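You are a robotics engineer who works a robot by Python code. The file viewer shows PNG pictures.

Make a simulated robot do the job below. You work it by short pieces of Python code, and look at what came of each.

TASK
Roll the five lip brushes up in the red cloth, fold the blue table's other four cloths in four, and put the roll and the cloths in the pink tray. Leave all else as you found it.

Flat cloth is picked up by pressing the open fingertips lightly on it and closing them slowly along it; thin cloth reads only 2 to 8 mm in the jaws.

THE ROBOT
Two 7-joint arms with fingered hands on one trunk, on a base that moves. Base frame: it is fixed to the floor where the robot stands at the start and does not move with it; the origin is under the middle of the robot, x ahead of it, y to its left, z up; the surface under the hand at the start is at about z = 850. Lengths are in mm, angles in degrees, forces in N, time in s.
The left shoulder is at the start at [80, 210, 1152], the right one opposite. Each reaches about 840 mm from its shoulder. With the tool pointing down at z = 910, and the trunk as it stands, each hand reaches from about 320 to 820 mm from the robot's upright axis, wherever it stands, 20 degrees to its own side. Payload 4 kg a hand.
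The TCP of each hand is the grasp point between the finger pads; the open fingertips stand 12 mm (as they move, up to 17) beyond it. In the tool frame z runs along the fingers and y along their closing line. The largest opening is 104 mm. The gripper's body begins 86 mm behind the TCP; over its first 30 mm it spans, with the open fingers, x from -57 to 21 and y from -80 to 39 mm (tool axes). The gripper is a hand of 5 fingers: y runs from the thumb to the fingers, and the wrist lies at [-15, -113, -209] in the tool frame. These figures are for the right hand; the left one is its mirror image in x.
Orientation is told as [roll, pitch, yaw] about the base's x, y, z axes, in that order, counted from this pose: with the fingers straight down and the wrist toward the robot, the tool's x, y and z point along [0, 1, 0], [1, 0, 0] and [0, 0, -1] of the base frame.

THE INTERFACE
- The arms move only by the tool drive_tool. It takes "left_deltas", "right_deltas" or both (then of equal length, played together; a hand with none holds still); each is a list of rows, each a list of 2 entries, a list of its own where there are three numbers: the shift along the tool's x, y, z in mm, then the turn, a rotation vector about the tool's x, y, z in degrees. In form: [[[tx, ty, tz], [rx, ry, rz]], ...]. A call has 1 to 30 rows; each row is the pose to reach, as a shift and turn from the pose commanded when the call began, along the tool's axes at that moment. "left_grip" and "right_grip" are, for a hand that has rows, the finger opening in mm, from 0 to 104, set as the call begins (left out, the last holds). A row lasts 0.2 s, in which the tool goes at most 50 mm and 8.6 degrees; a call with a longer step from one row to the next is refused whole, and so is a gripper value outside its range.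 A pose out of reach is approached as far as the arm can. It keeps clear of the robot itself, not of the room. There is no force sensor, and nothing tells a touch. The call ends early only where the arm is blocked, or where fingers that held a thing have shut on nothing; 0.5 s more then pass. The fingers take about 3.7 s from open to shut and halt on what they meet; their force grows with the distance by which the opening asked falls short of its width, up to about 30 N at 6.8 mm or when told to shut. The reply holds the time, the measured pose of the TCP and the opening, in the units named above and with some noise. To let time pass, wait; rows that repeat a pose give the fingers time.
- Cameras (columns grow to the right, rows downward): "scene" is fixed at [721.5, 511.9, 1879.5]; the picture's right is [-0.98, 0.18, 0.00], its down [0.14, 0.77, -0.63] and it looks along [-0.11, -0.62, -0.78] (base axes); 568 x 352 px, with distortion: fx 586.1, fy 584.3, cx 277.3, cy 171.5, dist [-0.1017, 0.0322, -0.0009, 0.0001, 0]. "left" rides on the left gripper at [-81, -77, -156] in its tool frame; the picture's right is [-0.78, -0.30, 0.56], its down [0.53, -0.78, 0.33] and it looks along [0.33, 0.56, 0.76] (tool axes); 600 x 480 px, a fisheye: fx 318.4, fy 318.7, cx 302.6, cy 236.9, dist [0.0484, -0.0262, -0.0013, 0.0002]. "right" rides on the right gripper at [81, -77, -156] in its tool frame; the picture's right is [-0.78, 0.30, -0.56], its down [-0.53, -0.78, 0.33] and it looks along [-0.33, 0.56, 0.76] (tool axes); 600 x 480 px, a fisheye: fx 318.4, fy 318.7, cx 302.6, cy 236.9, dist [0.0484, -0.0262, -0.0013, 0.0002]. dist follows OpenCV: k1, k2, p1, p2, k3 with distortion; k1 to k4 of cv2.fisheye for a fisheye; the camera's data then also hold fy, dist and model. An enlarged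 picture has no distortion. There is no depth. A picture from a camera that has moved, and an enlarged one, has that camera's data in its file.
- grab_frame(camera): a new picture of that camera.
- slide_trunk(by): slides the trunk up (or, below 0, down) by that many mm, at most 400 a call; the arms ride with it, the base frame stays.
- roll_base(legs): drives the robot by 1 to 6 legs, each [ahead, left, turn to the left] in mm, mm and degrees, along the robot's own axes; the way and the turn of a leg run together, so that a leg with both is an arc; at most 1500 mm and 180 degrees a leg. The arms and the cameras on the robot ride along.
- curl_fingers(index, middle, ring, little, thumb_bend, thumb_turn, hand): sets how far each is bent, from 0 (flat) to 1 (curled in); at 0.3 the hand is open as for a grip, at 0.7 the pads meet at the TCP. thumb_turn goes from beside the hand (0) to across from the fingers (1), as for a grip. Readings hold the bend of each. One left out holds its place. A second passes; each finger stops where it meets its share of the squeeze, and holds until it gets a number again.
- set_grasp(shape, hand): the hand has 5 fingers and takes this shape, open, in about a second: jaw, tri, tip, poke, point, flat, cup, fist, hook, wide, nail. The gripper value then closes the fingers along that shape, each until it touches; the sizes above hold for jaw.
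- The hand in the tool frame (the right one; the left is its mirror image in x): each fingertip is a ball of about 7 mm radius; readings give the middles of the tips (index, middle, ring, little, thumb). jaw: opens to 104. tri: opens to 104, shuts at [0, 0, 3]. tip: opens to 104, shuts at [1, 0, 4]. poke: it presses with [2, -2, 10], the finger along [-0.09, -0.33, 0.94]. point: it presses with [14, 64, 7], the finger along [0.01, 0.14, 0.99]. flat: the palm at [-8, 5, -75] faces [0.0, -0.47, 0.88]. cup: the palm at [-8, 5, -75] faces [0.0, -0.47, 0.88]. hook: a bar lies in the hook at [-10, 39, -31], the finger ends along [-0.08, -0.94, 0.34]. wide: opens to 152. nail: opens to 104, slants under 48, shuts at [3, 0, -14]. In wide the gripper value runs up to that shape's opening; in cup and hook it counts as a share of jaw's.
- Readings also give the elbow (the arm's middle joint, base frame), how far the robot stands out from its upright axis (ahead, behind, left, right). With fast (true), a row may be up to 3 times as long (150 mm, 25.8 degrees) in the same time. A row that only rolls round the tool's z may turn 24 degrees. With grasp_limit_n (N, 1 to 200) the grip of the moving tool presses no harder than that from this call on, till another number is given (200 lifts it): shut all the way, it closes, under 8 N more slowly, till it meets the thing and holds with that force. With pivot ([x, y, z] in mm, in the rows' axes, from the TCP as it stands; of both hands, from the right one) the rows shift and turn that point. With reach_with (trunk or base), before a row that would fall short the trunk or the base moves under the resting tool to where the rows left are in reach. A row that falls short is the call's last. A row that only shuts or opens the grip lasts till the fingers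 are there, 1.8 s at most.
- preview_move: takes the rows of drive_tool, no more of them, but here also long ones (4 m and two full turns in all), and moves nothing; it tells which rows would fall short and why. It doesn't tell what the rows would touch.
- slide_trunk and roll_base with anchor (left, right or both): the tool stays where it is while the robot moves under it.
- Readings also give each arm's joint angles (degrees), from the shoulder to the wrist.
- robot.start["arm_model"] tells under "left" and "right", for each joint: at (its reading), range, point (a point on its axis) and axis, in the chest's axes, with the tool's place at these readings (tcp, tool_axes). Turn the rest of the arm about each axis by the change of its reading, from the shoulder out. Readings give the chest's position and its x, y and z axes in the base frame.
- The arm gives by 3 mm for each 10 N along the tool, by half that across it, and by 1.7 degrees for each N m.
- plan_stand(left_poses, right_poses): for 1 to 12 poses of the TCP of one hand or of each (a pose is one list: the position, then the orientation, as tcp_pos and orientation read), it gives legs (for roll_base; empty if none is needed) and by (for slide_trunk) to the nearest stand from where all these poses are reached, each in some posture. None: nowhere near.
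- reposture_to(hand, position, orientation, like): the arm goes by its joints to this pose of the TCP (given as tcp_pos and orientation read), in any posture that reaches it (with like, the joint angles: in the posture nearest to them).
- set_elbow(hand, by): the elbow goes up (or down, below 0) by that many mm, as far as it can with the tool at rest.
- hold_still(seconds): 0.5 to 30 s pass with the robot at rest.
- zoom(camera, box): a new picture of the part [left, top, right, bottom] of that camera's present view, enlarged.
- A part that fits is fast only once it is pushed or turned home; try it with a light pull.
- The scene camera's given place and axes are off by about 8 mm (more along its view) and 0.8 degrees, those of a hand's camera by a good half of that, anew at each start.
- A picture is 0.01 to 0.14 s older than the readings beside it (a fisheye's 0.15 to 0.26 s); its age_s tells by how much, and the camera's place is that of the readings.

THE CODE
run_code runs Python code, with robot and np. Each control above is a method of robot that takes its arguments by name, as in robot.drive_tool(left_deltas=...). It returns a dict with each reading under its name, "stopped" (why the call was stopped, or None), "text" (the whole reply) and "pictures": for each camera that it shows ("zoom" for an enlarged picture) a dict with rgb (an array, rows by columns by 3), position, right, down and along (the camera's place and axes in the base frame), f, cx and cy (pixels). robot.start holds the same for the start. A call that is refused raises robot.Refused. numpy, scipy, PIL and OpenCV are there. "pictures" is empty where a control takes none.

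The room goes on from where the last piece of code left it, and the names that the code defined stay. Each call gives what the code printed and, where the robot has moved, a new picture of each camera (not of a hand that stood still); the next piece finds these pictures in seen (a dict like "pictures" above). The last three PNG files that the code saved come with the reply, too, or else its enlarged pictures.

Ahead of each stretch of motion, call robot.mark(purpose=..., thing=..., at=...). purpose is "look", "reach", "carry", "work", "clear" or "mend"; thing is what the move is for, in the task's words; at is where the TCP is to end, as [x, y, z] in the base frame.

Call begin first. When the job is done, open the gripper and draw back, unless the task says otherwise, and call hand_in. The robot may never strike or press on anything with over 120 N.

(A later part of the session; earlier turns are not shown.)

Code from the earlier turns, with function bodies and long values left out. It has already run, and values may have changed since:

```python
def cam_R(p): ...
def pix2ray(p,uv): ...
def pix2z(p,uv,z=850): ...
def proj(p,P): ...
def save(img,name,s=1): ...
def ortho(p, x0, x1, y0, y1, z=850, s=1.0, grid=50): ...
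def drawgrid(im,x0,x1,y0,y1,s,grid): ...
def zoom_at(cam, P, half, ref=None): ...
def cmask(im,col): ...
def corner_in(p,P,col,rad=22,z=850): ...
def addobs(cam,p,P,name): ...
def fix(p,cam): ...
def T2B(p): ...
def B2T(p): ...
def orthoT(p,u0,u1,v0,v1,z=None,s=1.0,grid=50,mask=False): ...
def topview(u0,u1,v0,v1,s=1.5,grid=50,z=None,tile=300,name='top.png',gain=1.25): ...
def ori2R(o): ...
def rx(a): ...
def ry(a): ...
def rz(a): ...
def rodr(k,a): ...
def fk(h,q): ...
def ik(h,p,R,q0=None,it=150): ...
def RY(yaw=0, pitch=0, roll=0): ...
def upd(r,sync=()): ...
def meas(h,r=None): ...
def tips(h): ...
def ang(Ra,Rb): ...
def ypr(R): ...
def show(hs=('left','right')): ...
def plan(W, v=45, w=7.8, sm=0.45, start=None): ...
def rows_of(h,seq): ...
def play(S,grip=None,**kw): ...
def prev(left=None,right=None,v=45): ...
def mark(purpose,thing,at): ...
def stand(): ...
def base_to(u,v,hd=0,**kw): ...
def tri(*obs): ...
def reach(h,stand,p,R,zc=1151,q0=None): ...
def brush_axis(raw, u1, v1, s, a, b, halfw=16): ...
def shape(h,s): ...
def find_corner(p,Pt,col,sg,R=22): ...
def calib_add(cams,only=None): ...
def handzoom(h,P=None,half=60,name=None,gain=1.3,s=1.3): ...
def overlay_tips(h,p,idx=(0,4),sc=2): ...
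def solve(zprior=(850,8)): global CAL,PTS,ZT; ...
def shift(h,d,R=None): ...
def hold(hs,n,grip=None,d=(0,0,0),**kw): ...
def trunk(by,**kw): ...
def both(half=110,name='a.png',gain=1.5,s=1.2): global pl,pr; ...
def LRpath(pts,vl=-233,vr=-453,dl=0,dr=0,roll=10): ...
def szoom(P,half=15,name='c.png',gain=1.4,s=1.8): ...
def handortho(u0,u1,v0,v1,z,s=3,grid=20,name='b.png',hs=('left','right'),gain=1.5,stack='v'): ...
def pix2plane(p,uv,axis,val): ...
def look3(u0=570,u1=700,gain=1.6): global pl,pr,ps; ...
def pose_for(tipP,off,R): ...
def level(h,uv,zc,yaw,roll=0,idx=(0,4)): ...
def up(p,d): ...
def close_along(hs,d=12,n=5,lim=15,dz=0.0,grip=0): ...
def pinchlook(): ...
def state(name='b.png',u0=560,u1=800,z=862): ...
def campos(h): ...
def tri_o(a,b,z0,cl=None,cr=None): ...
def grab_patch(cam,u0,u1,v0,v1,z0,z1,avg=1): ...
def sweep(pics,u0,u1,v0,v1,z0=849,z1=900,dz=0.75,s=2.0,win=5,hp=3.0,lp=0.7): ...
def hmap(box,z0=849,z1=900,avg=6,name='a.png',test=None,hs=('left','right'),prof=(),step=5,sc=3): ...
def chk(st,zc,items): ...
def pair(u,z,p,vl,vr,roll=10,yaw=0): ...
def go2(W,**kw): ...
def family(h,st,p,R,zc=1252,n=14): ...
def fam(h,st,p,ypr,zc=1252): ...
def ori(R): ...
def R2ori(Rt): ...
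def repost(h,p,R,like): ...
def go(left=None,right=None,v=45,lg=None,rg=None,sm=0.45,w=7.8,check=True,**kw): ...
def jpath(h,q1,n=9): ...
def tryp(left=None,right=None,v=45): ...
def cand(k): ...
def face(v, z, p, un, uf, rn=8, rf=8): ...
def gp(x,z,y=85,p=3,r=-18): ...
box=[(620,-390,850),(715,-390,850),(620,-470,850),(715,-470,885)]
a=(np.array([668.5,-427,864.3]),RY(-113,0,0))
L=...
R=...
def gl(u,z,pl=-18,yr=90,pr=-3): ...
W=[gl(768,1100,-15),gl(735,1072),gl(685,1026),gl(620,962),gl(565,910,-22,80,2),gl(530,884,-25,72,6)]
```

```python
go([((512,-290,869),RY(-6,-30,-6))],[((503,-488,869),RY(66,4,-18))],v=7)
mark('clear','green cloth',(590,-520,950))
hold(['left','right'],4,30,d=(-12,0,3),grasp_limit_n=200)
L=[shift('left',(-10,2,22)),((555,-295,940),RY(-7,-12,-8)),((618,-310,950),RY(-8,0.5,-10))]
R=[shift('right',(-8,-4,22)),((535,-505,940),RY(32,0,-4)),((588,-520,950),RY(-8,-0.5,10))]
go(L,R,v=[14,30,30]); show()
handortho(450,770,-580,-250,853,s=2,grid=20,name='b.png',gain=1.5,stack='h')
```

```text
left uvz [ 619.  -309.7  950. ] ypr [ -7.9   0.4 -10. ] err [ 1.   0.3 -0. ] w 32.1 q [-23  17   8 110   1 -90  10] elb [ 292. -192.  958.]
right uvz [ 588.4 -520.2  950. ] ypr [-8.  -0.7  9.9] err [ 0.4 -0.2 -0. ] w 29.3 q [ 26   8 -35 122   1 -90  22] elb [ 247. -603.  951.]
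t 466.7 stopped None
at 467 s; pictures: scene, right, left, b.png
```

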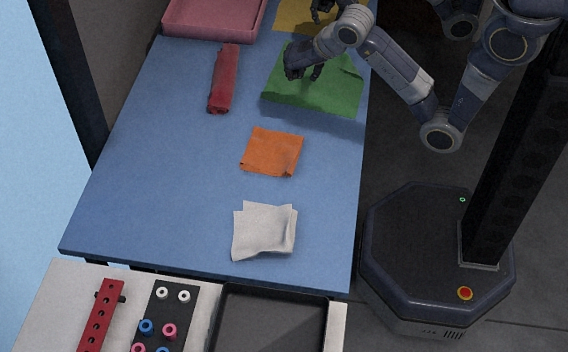

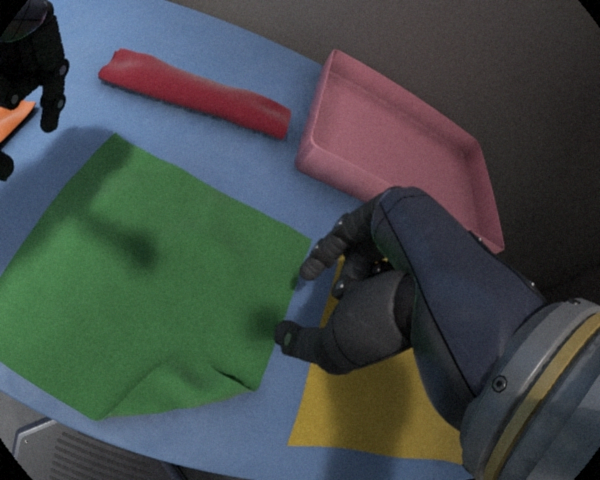

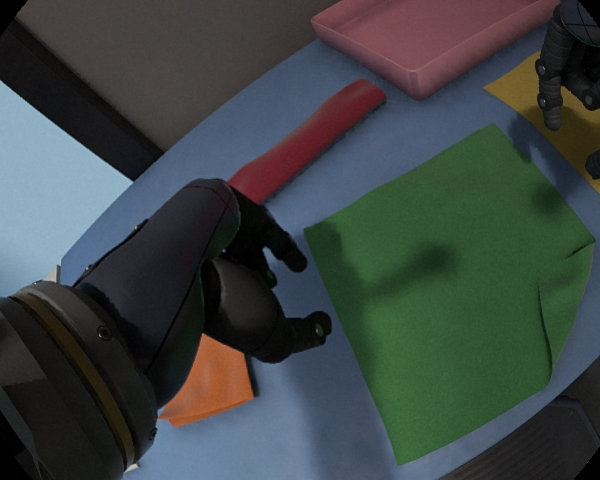

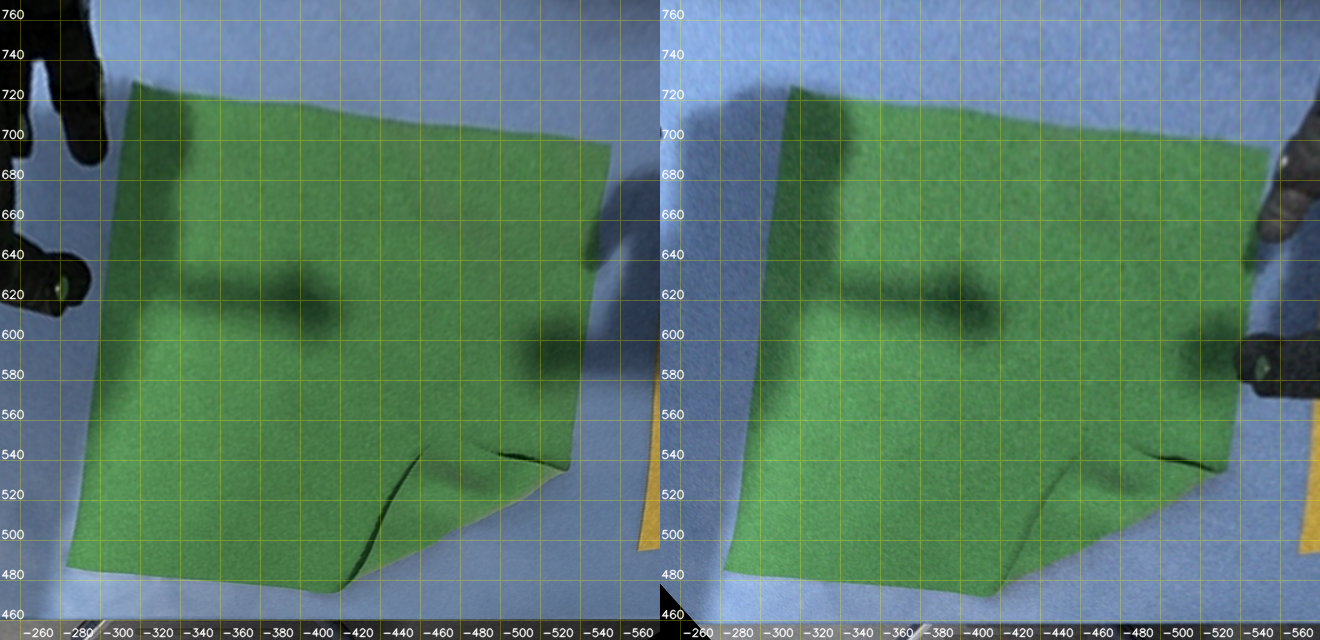

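```python
a=(np.array([605,-313.5,858.7]),RY(-8,0.6,-10)); b=(np.array([577.5,-526,858.7]),RY(-7,-0.6,10))
mark('reach','green cloth',b[0])
go([up(a,22),up(a,7),a],[up(b,22),up(b,7),b],v=[30,12,4],grasp_limit_n=5); show(); print(tips('left')[[0,4]].round(1),tips('right')[[0,4]].round(1))
close_along(['left','right'],d=14,n=5,lim=10,dz=0.3); show(); print(tips('left')[[0,4]].round(1),tips('right')[[0,4]].round(1))
both(70)
handortho(450,770,-580,-250,853,s=2,grid=20,name='b.png',gain=1.5,stack='h')
```

```text
left uvz [ 605.9 -313.   861.5] ypr [ -7.9   0.3 -10. ] err [0.9 0.5 2.8] w 27.4 q [-24   6   8 103   2 -71  12] elb [ 236. -168.  950.]
right uvz [ 577.7 -526.4  862. ] ypr [-7.  -0.5 10. ] err [ 0.2 -0.4  3.3] w 32.9 q [ 29  -7 -31 114   0 -69  11] elb [ 176. -564.  954.]
t 468.6 stopped None
[[ 621.5 -316.4  858.3]
 [ 587.8 -311.7  859.7]] [[ 599.7 -528.7  857.3]
 [ 554.1 -523.   860.2]]
left uvz [ 619.4 -315.4  860.5] ypr [ -7.9   0.4 -10. ] err [0.6 0.1 1.5] w 11.8 q [-24   8   8 101   2 -71  12] elb [ 248. -173.  950.]
right uvz [ 591.6 -527.6  860.5] ypr [-6.9 -0.5 10.1] err [0.2 0.1 1.5] w 11.8 q [ 29  -4 -32 111   1 -69  12] elb [ 191. -572.  952.]
t 470.4 stopped None
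[[ 625.4 -318.3  859.4]
 [ 611.8 -315.9  859.8]] [[ 598.8 -526.6  858.8]
 [ 584.4 -524.5  859.9]]
at 470 s; pictures: scene, right, left, a.png, b.png
```

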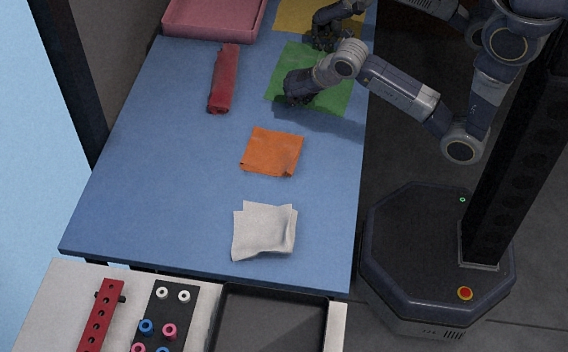

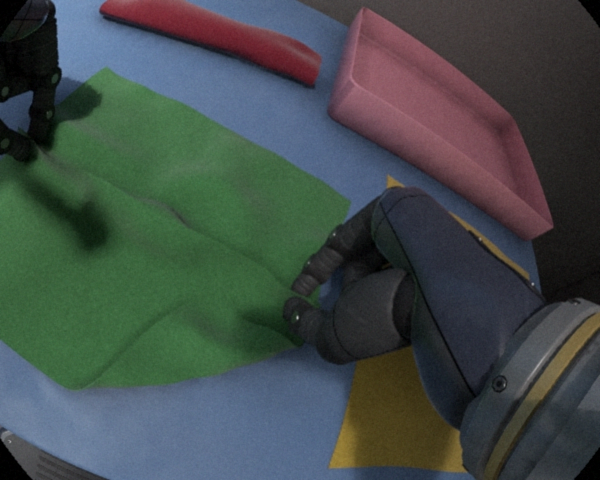

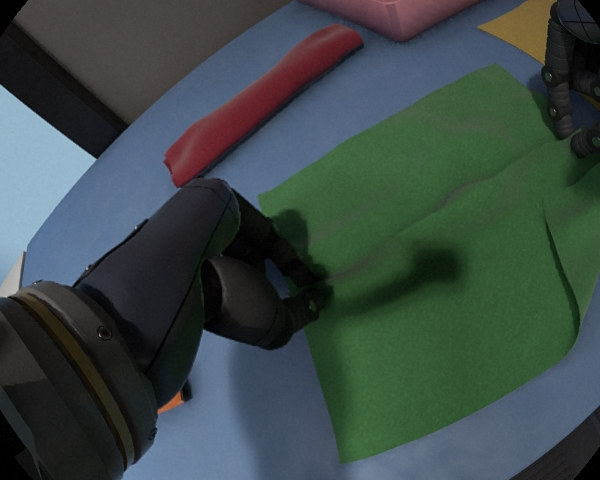

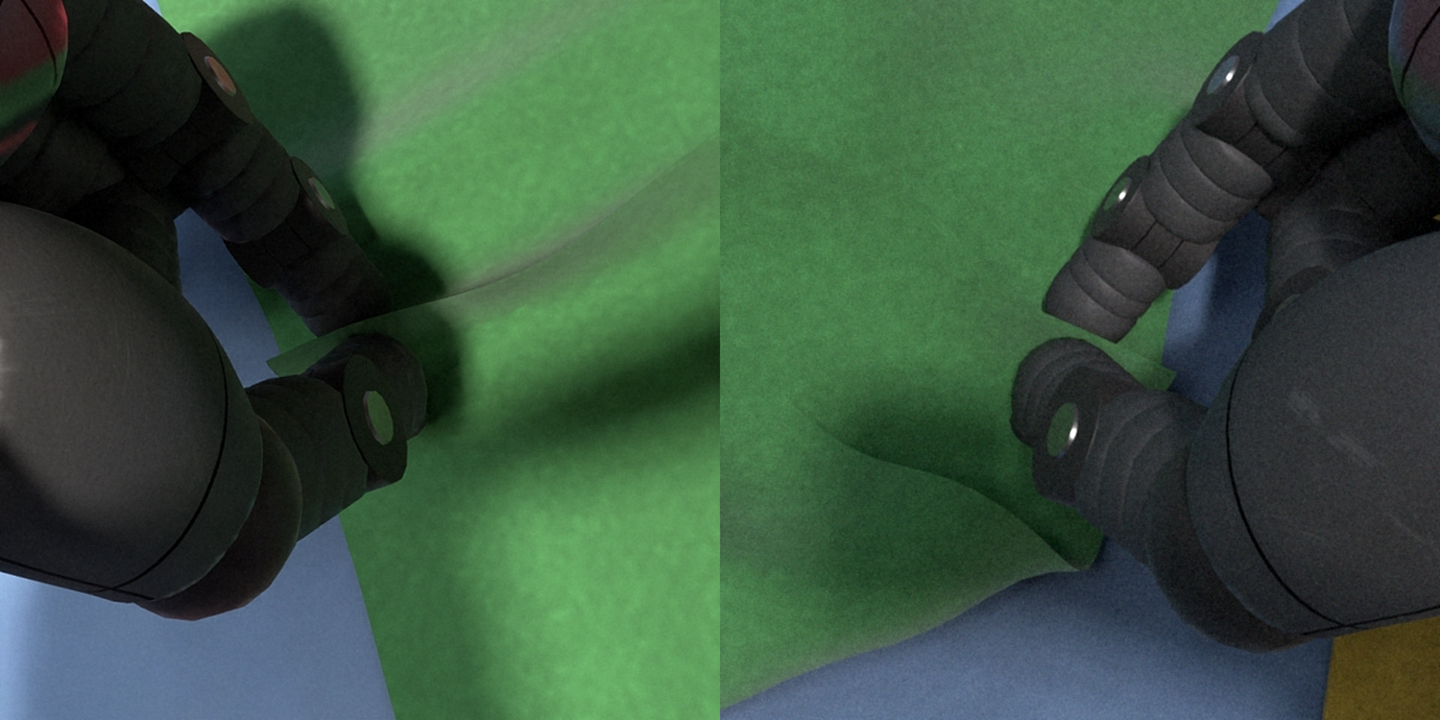

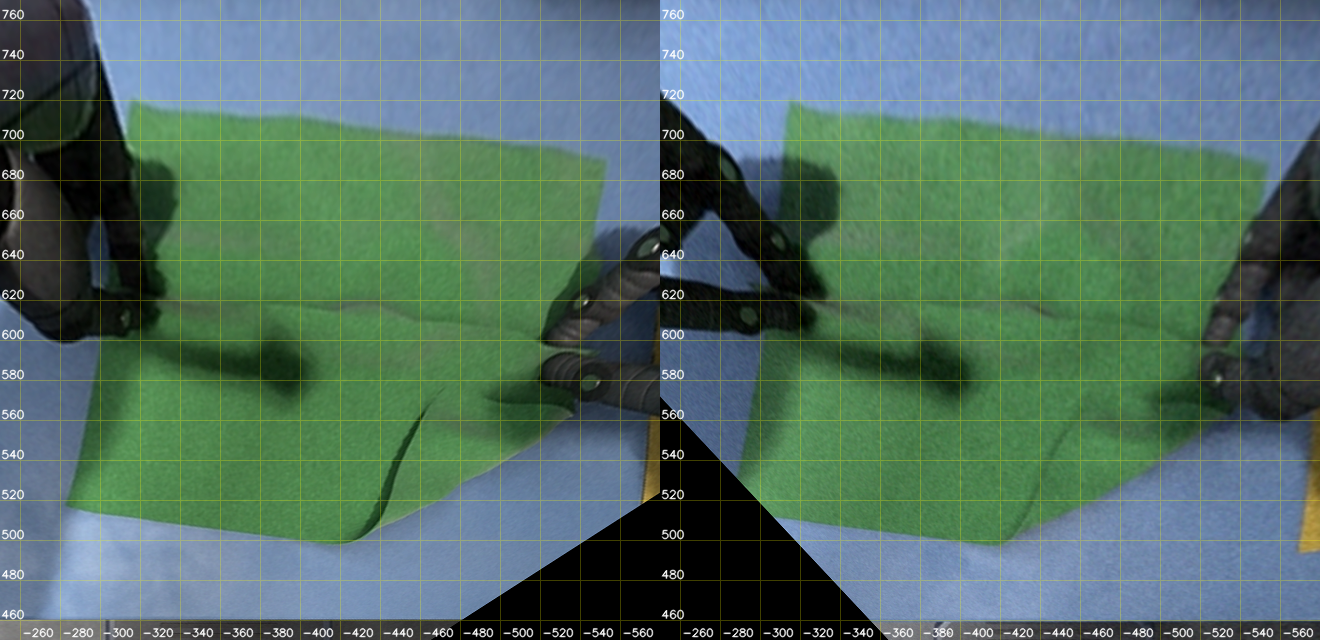

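```python
mark('work','fold the green cloth in half',(745,-508,993))
L=[((622,-315,885),RY(-8,0,-10)),((648,-308,955),RY(-5,-4,-10)),((700,-298,990),RY(-2,-12,-10)),((745,-293,993),RY(0,-20,-10))]
R=[((595,-528,885),RY(-7,-1,10)),((630,-522.5,955),RY(-5,-5,10)),((693,-513,990),RY(-2,-13,10)),((745,-508.5,993),RY(0,-21,10))]
go(L,R,v=[14,20,20,16]); show()
both(150)
szoom([(680,-250,850),(800,-250,850),(680,-520,850),(800,-520,1000)],10,'c.png',gain=1.4)
```

```text
left uvz [ 745.  -293.5  993.1] ypr [ -0.  -20.2 -10.2] err [ 0.  -0.5  0.1] w 11.8 q [-22  24  10  98  -5 -64  11] elb [ 326. -203.  969.]
right uvz [ 745.2 -508.7  992.6] ypr [ -0.1 -21.   10.1] err [ 0.2 -0.2 -0.4] w 7.8 q [ 24  26 -35 101   9 -62  18] elb [ 329. -638.  972.]
t 474.2 stopped None
at 475 s; pictures: scene, right, left, a.png, c.png
```

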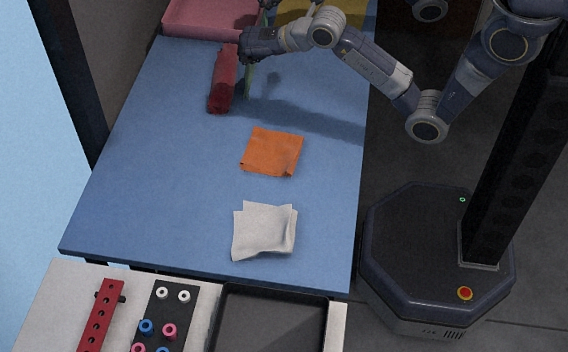

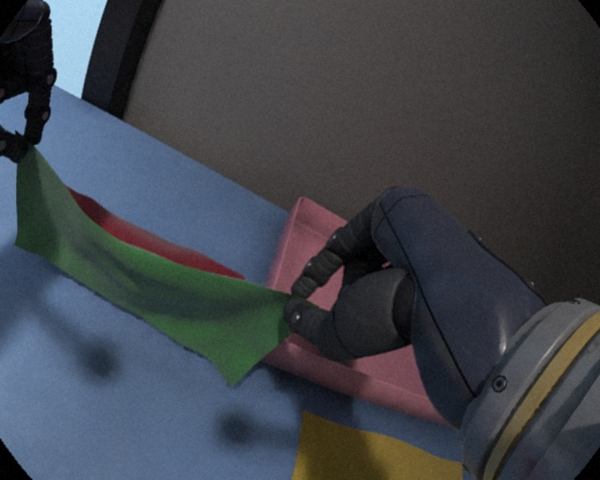

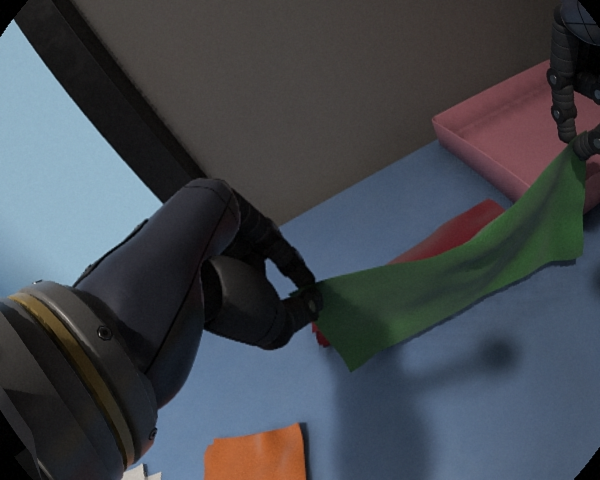

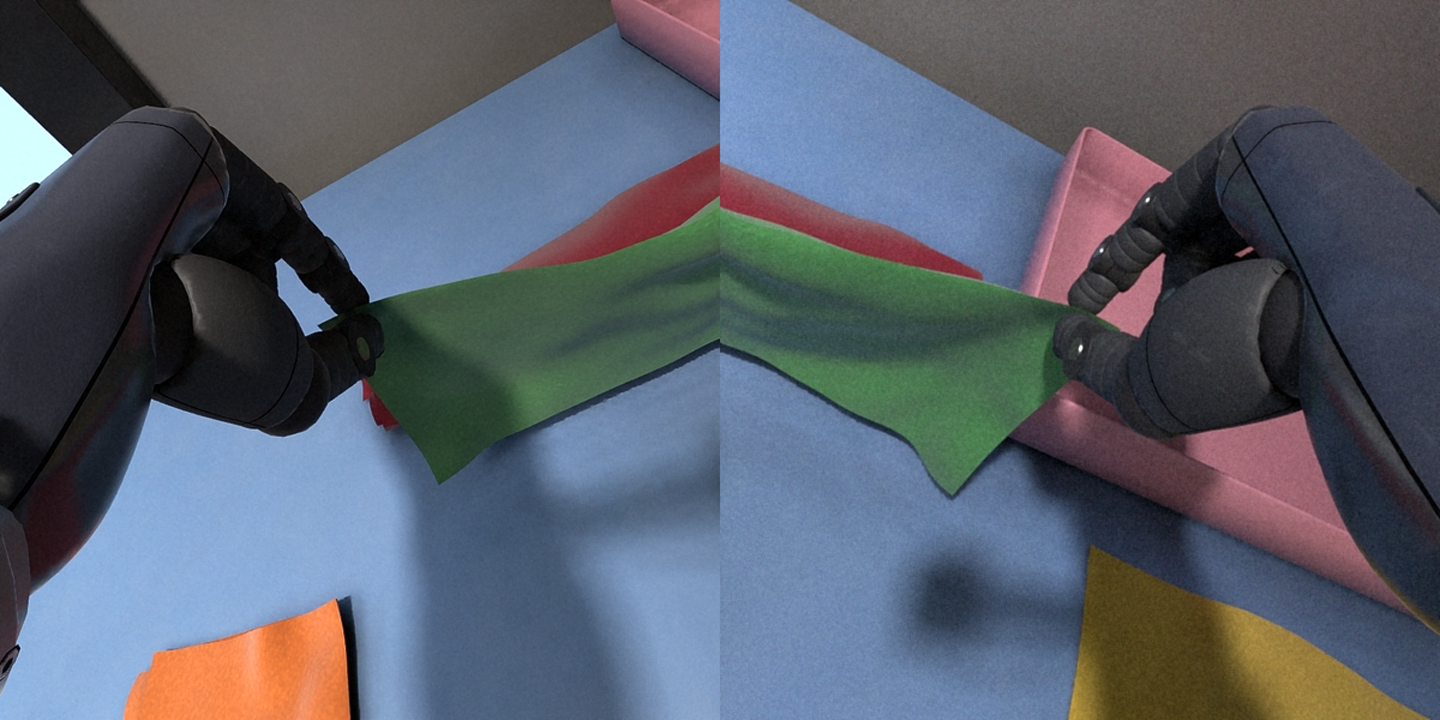

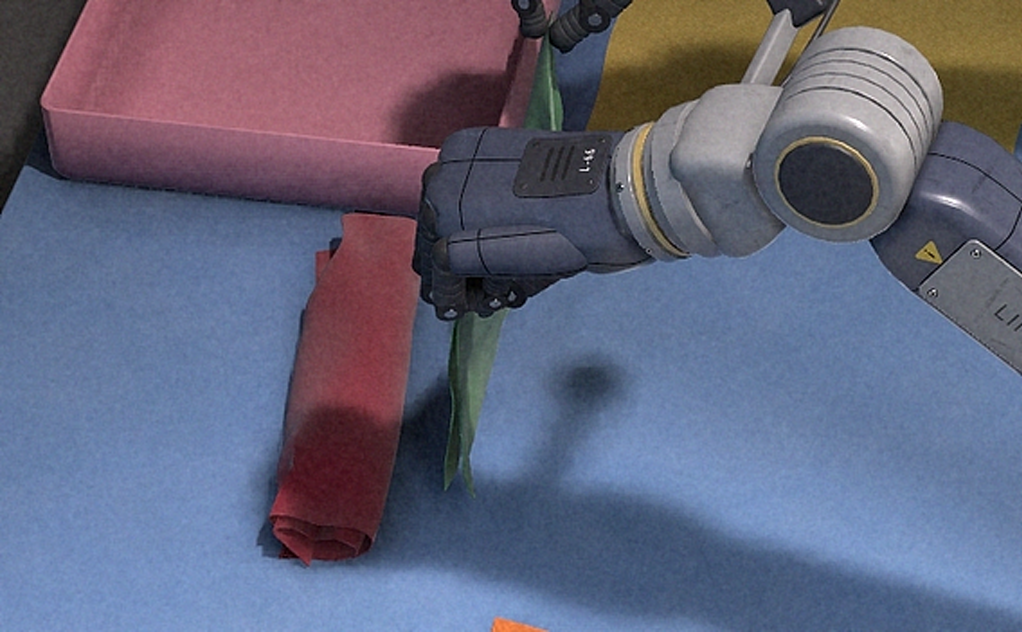

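```python
show(['left','right'])
```

```text
left uvz [ 745.  -293.5  993.1] ypr [ -0.  -20.2 -10.2] err [ 0.  -0.5  0.1] w 11.8 q [-22  24  10  98  -5 -64  11] elb [ 326. -203.  969.]
right uvz [ 745.2 -508.7  992.6] ypr [ -0.1 -21.   10.1] err [ 0.2 -0.2 -0.4] w 7.8 q [ 24  26 -35 101   9 -62  18] elb [ 329. -638.  972.]
t 474.2 stopped None
at 475 s; pictures: none, as the robot has not moved
```

```python
szoom([(745,-400,990),(745,-260,850),(745,-540,850),(600,-400,850)],25,name='c.png')
both(160)
topview(440,1070,-880,200,s=1.0)
```

```text
at 475 s; pictures: c.png, a.png, top.png
```

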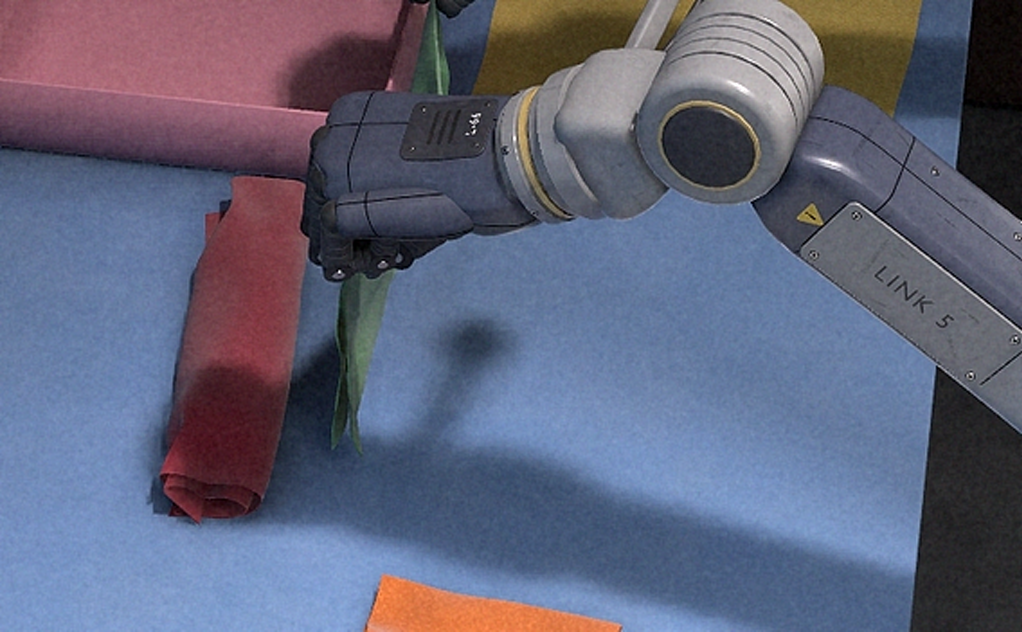

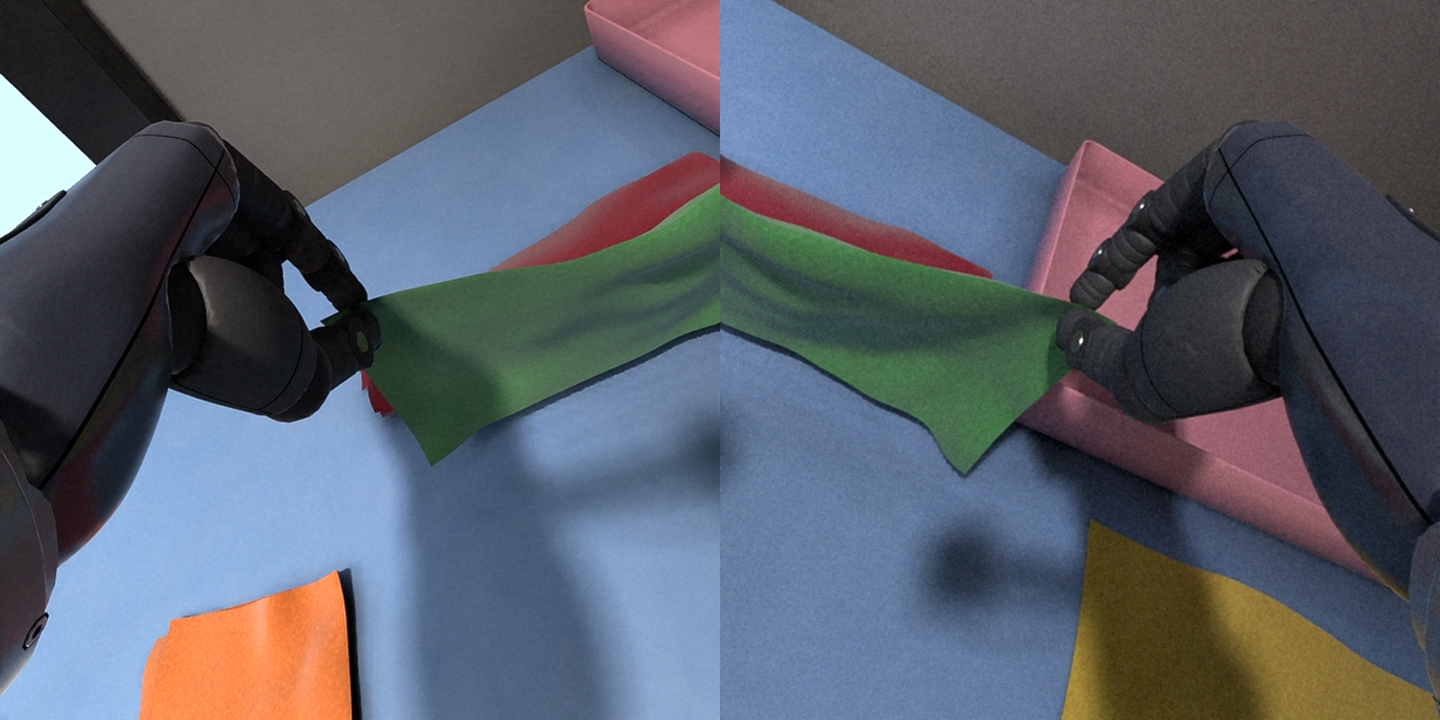

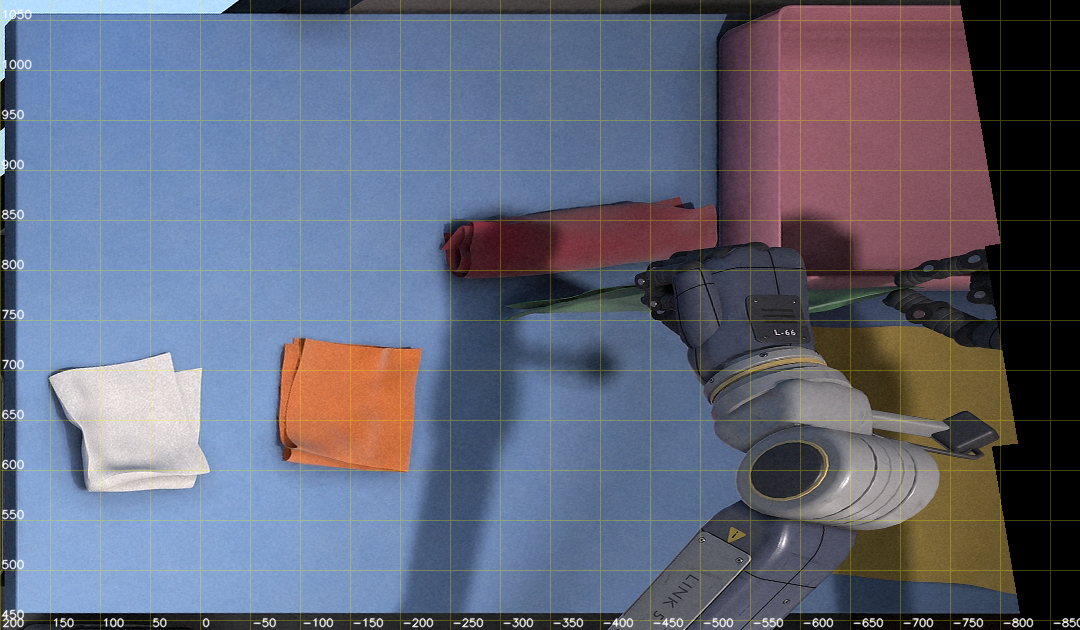

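```python
vl,vr=-291.5,-509.5
mark('work','green cloth',(594,-400,876))
go2([pair(712,990,-26,vl,vr),pair(680,962,-30,vl,vr),pair(645,925,-30,vl,vr),pair(612,893,-28,vl,vr),pair(594,876,-25,vl,vr)],v=[18,18,16,14,10])
show()
both(160)
szoom([(745,-260,850),(745,-540,850),(560,-260,850),(560,-540,850)],15,name='c.png')
```

```text
left uvz [ 594.1 -291.5  876.1] ypr [ -0.  -25.2  -9.9] err [0.1 0.  0.1] w 11.8 q [-27 -16   2 111 -25 -35  39] elb [ 134. -115.  968.]
right uvz [ 592.8 -508.4  875.4] ypr [ -0.  -26.1  10.1] err [-1.2  1.1 -0.6] w 7.8 q [ 28 -24 -24 113  18 -31 -21] elb [ 104. -522.  983.]
t 478.0 stopped None
at 478 s; pictures: scene, right, left, a.png, c.png
```

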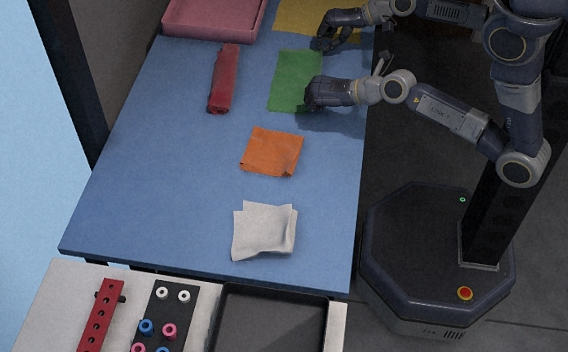

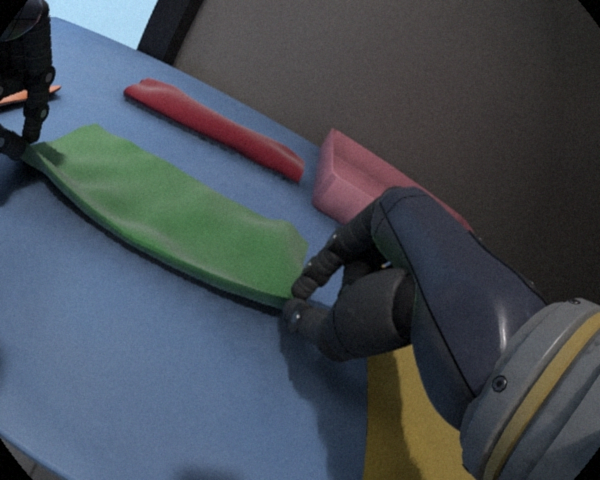

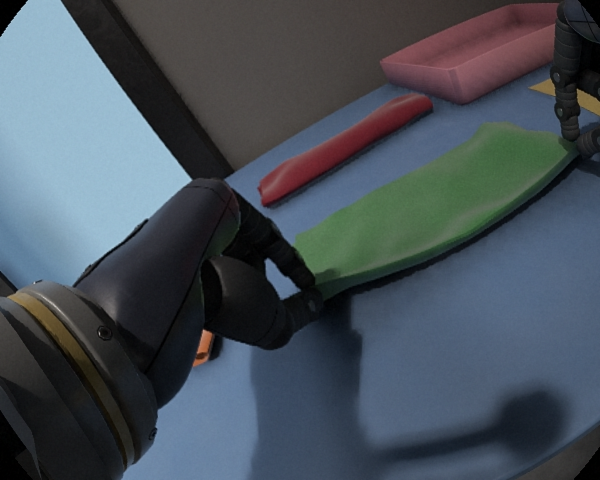

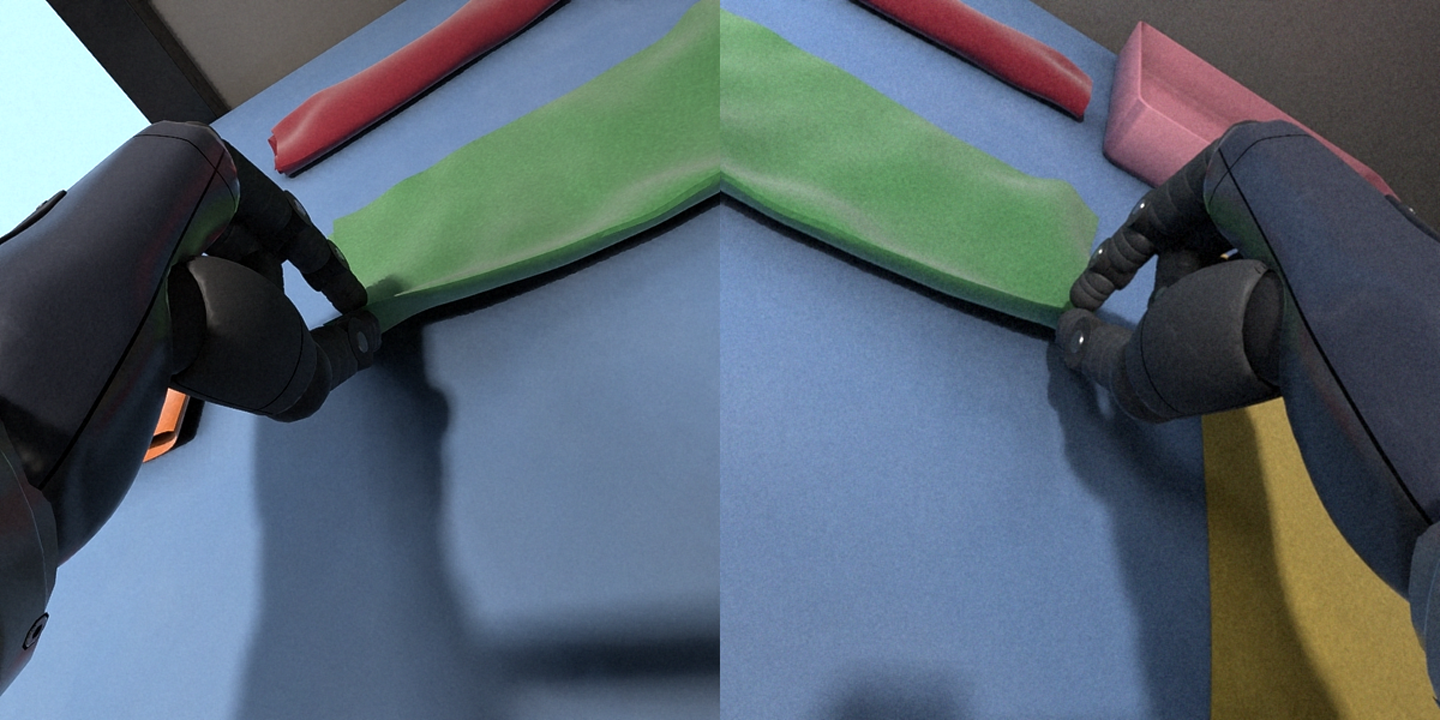

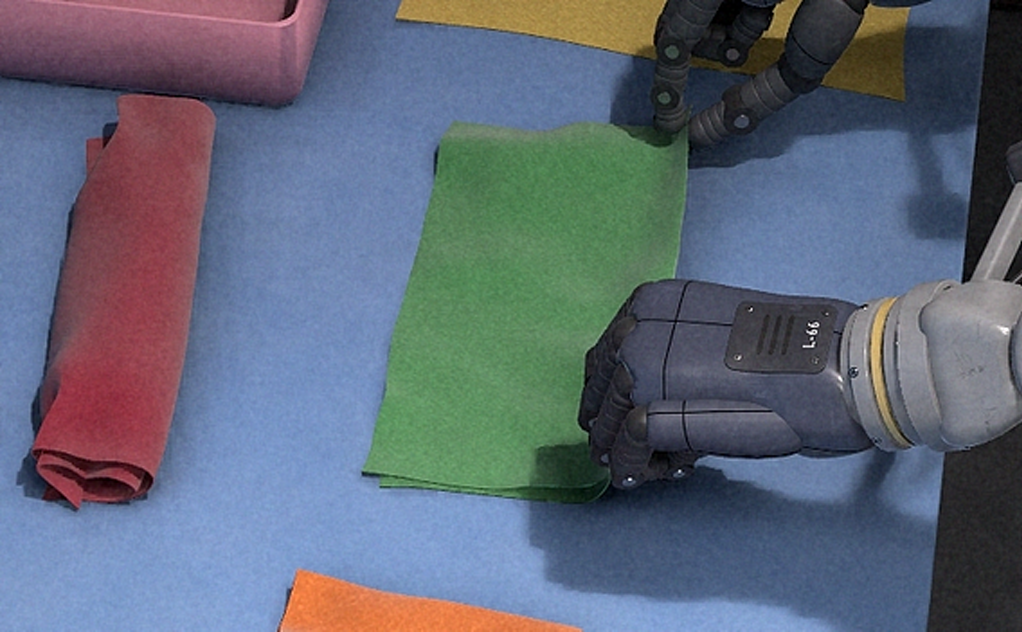

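```python
c=-400
mark('clear','green cloth',(568,-400,893))
hold(['left','right'],4,30,d=(-12,0,3),grasp_limit_n=200)
L=[shift('left',(-14,0,14)),((575,c+112,930),RY(-25,-12,-6)),((590,c+75,935),RY(-62,-4,2)),((598,c,925),RY(-90,0,8))]
Rr=[shift('right',(-14,0,14)),((620,c-112,935),RY(25,-12,8)),((680,c-75,940),RY(62,-4,8)),((688,c,925),RY(90,0,8))]
print(tryp(L,Rr))
mark('reach','green cloth',(640,c,925))
go(L,Rr,v=40,lg=40,rg=40)
show()
topview(540,780,-560,-240,s=3,grid=20)
handortho(560,760,-550,-250,853,s=3,grid=20)
```

```text
(14, 'every row is in reach')
left uvz [ 598.5 -399.5  924.3] ypr [-89.9   0.1   7.8] err [ 0.5  0.5 -0.7] w 39.9 q [-31  28  16  91  26 -99 -68] elb [ 332. -230.  977.]
right uvz [ 687.4 -399.7  924.8] ypr [89.8 -0.2  8. ] err [-0.6  0.3 -0.2] w 40.5 q [  4  52 -27  53  59 -95 -64] elb [ 453. -608. 1053.]
t 483.3 stopped None
at 483 s; pictures: scene, right, left, top.png, b.png
```

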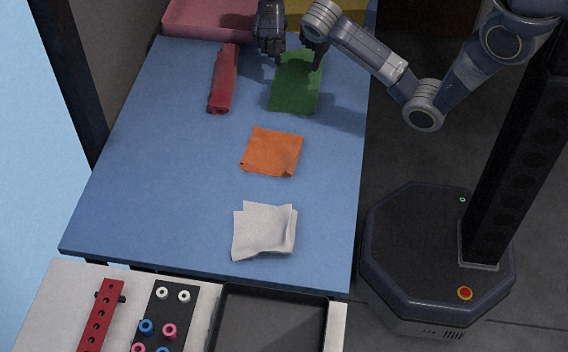

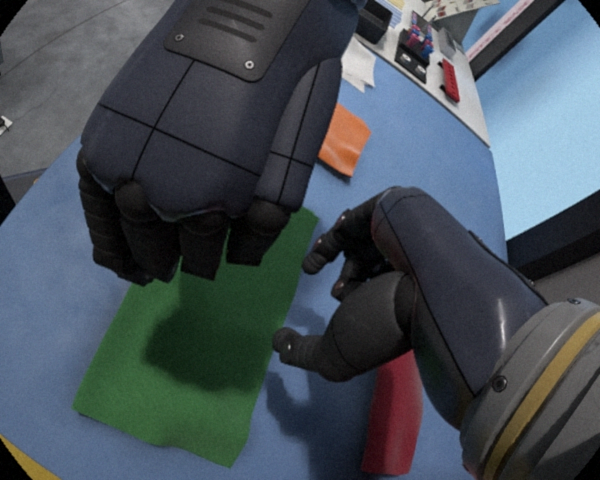

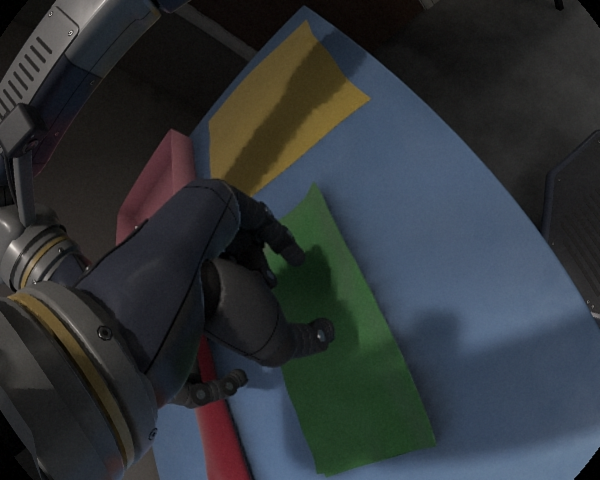

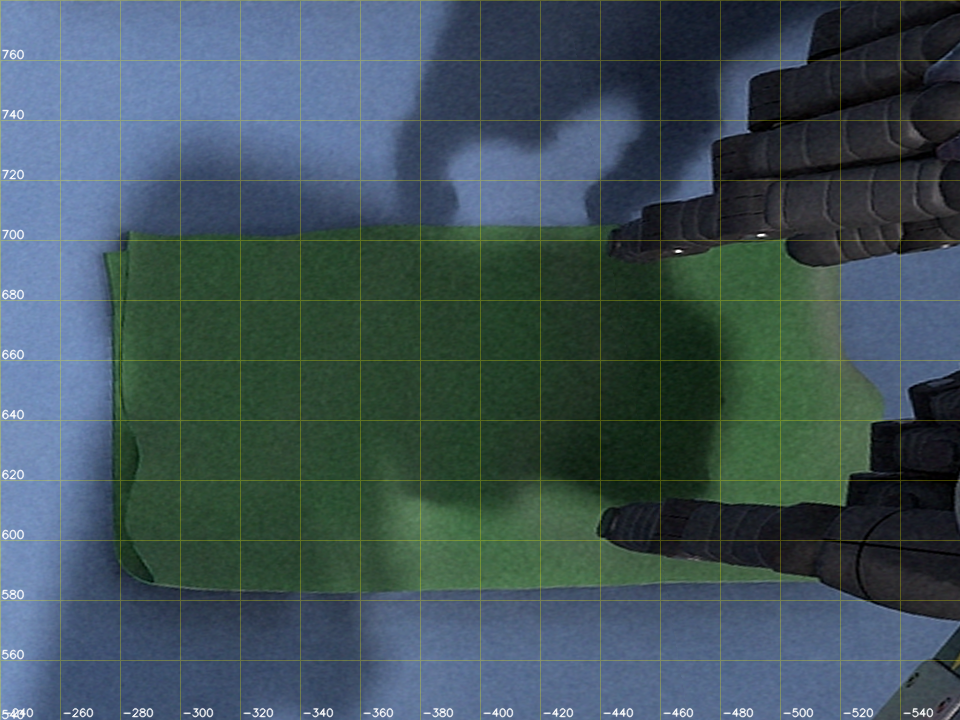

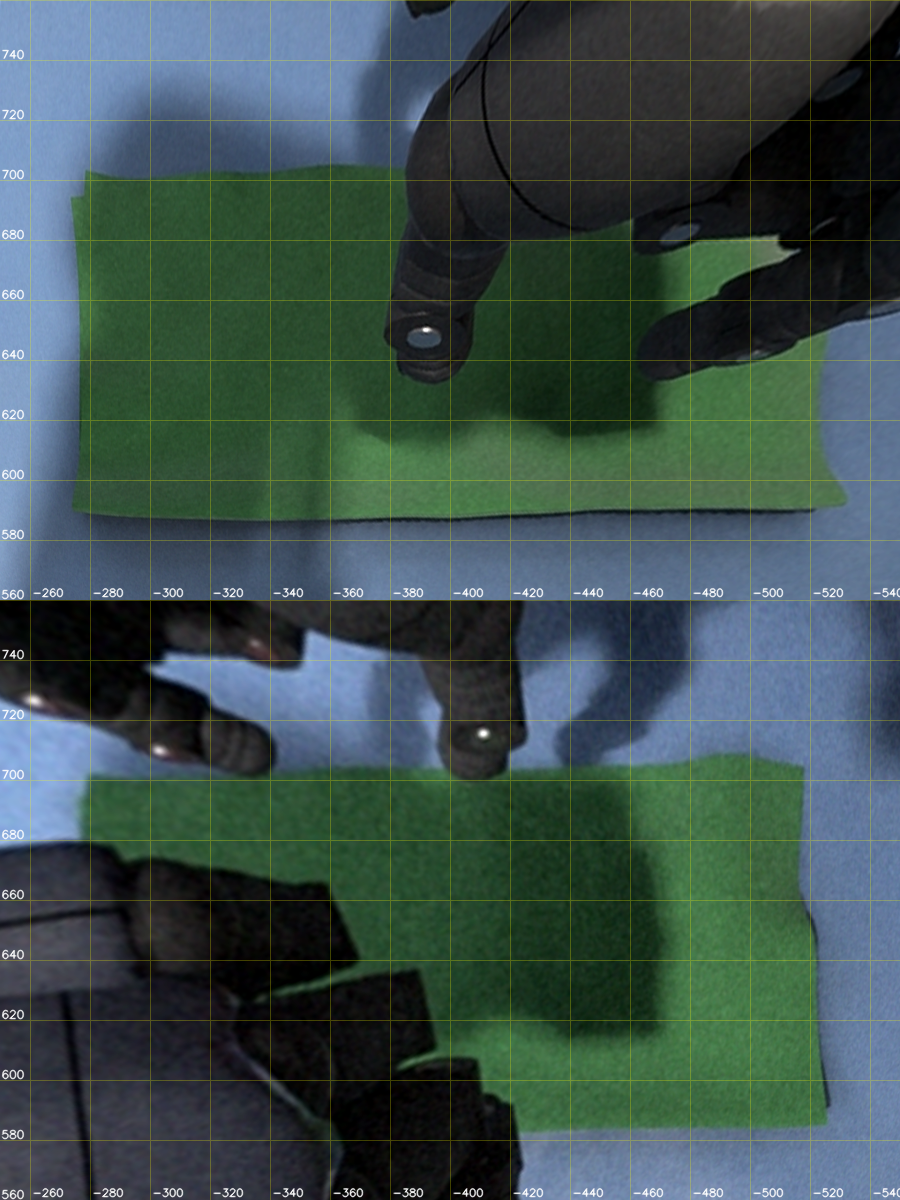

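```python
c=-398
a=(np.array([599,c,859.2]),RY(-90,0.6,8)); b=(np.array([683,c,859.2]),RY(90,-0.2,8))
mark('reach','green cloth',(640,c,859))
go([up(a,22),up(a,7),a],[up(b,22),up(b,7),b],v=[30,12,4],grasp_limit_n=5)
show(); print(tips('left')[[0,4]].round(1),tips('right')[[0,4]].round(1))
mark('work','green cloth',(640,c+12,859))
close_along(['left','right'],d={'left':-9,'right':9},n=3,lim=10,grip=24)
close_along(['left','right'],d={'left':-3,'right':3},n=3,lim=10,grip=0,dz=0.3)
show()
both(90,gain=1.8)
szoom([(560,-330,850),(730,-470,850),(640,-400,900)],15,name='c.png')
```

```text
left uvz [ 599.1 -398.1  862.2] ypr [-90.    0.3   8.5] err [ 0.1 -0.1  3. ] w 40.1 q [-31  23  16  85  27 -89 -73] elb [ 310. -216.  966.]
right uvz [ 683.1 -397.6  862.5] ypr [89.8 -0.3  7.9] err [0.1 0.4 3.3] w 40.7 q [  4  49 -30  47  59 -87 -70] elb [ 441. -607. 1039.]
t 484.8 stopped None
[[ 599.6 -424.8  858.9]
 [ 599.  -370.8  859.7]] [[ 683.2 -370.7  858.1]
 [ 682.2 -425.1  859.8]]
left uvz [ 600.1 -386.3  861.4] ypr [-89.9   0.6   8.4] err [ 1.1 -0.3  1.9] w 10.4 q [-30  22  16  86  27 -90 -75] elb [ 308. -212.  965.]
right uvz [ 682.3 -386.3  861.4] ypr [89.8 -0.2  8. ] err [-0.7 -0.3  1.9] w 10.8 q [  3  49 -29  47  59 -86 -70] elb [ 442. -601. 1040.]
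t 487.6 stopped None
at 488 s; pictures: scene, right, left, a.png, c.png
```

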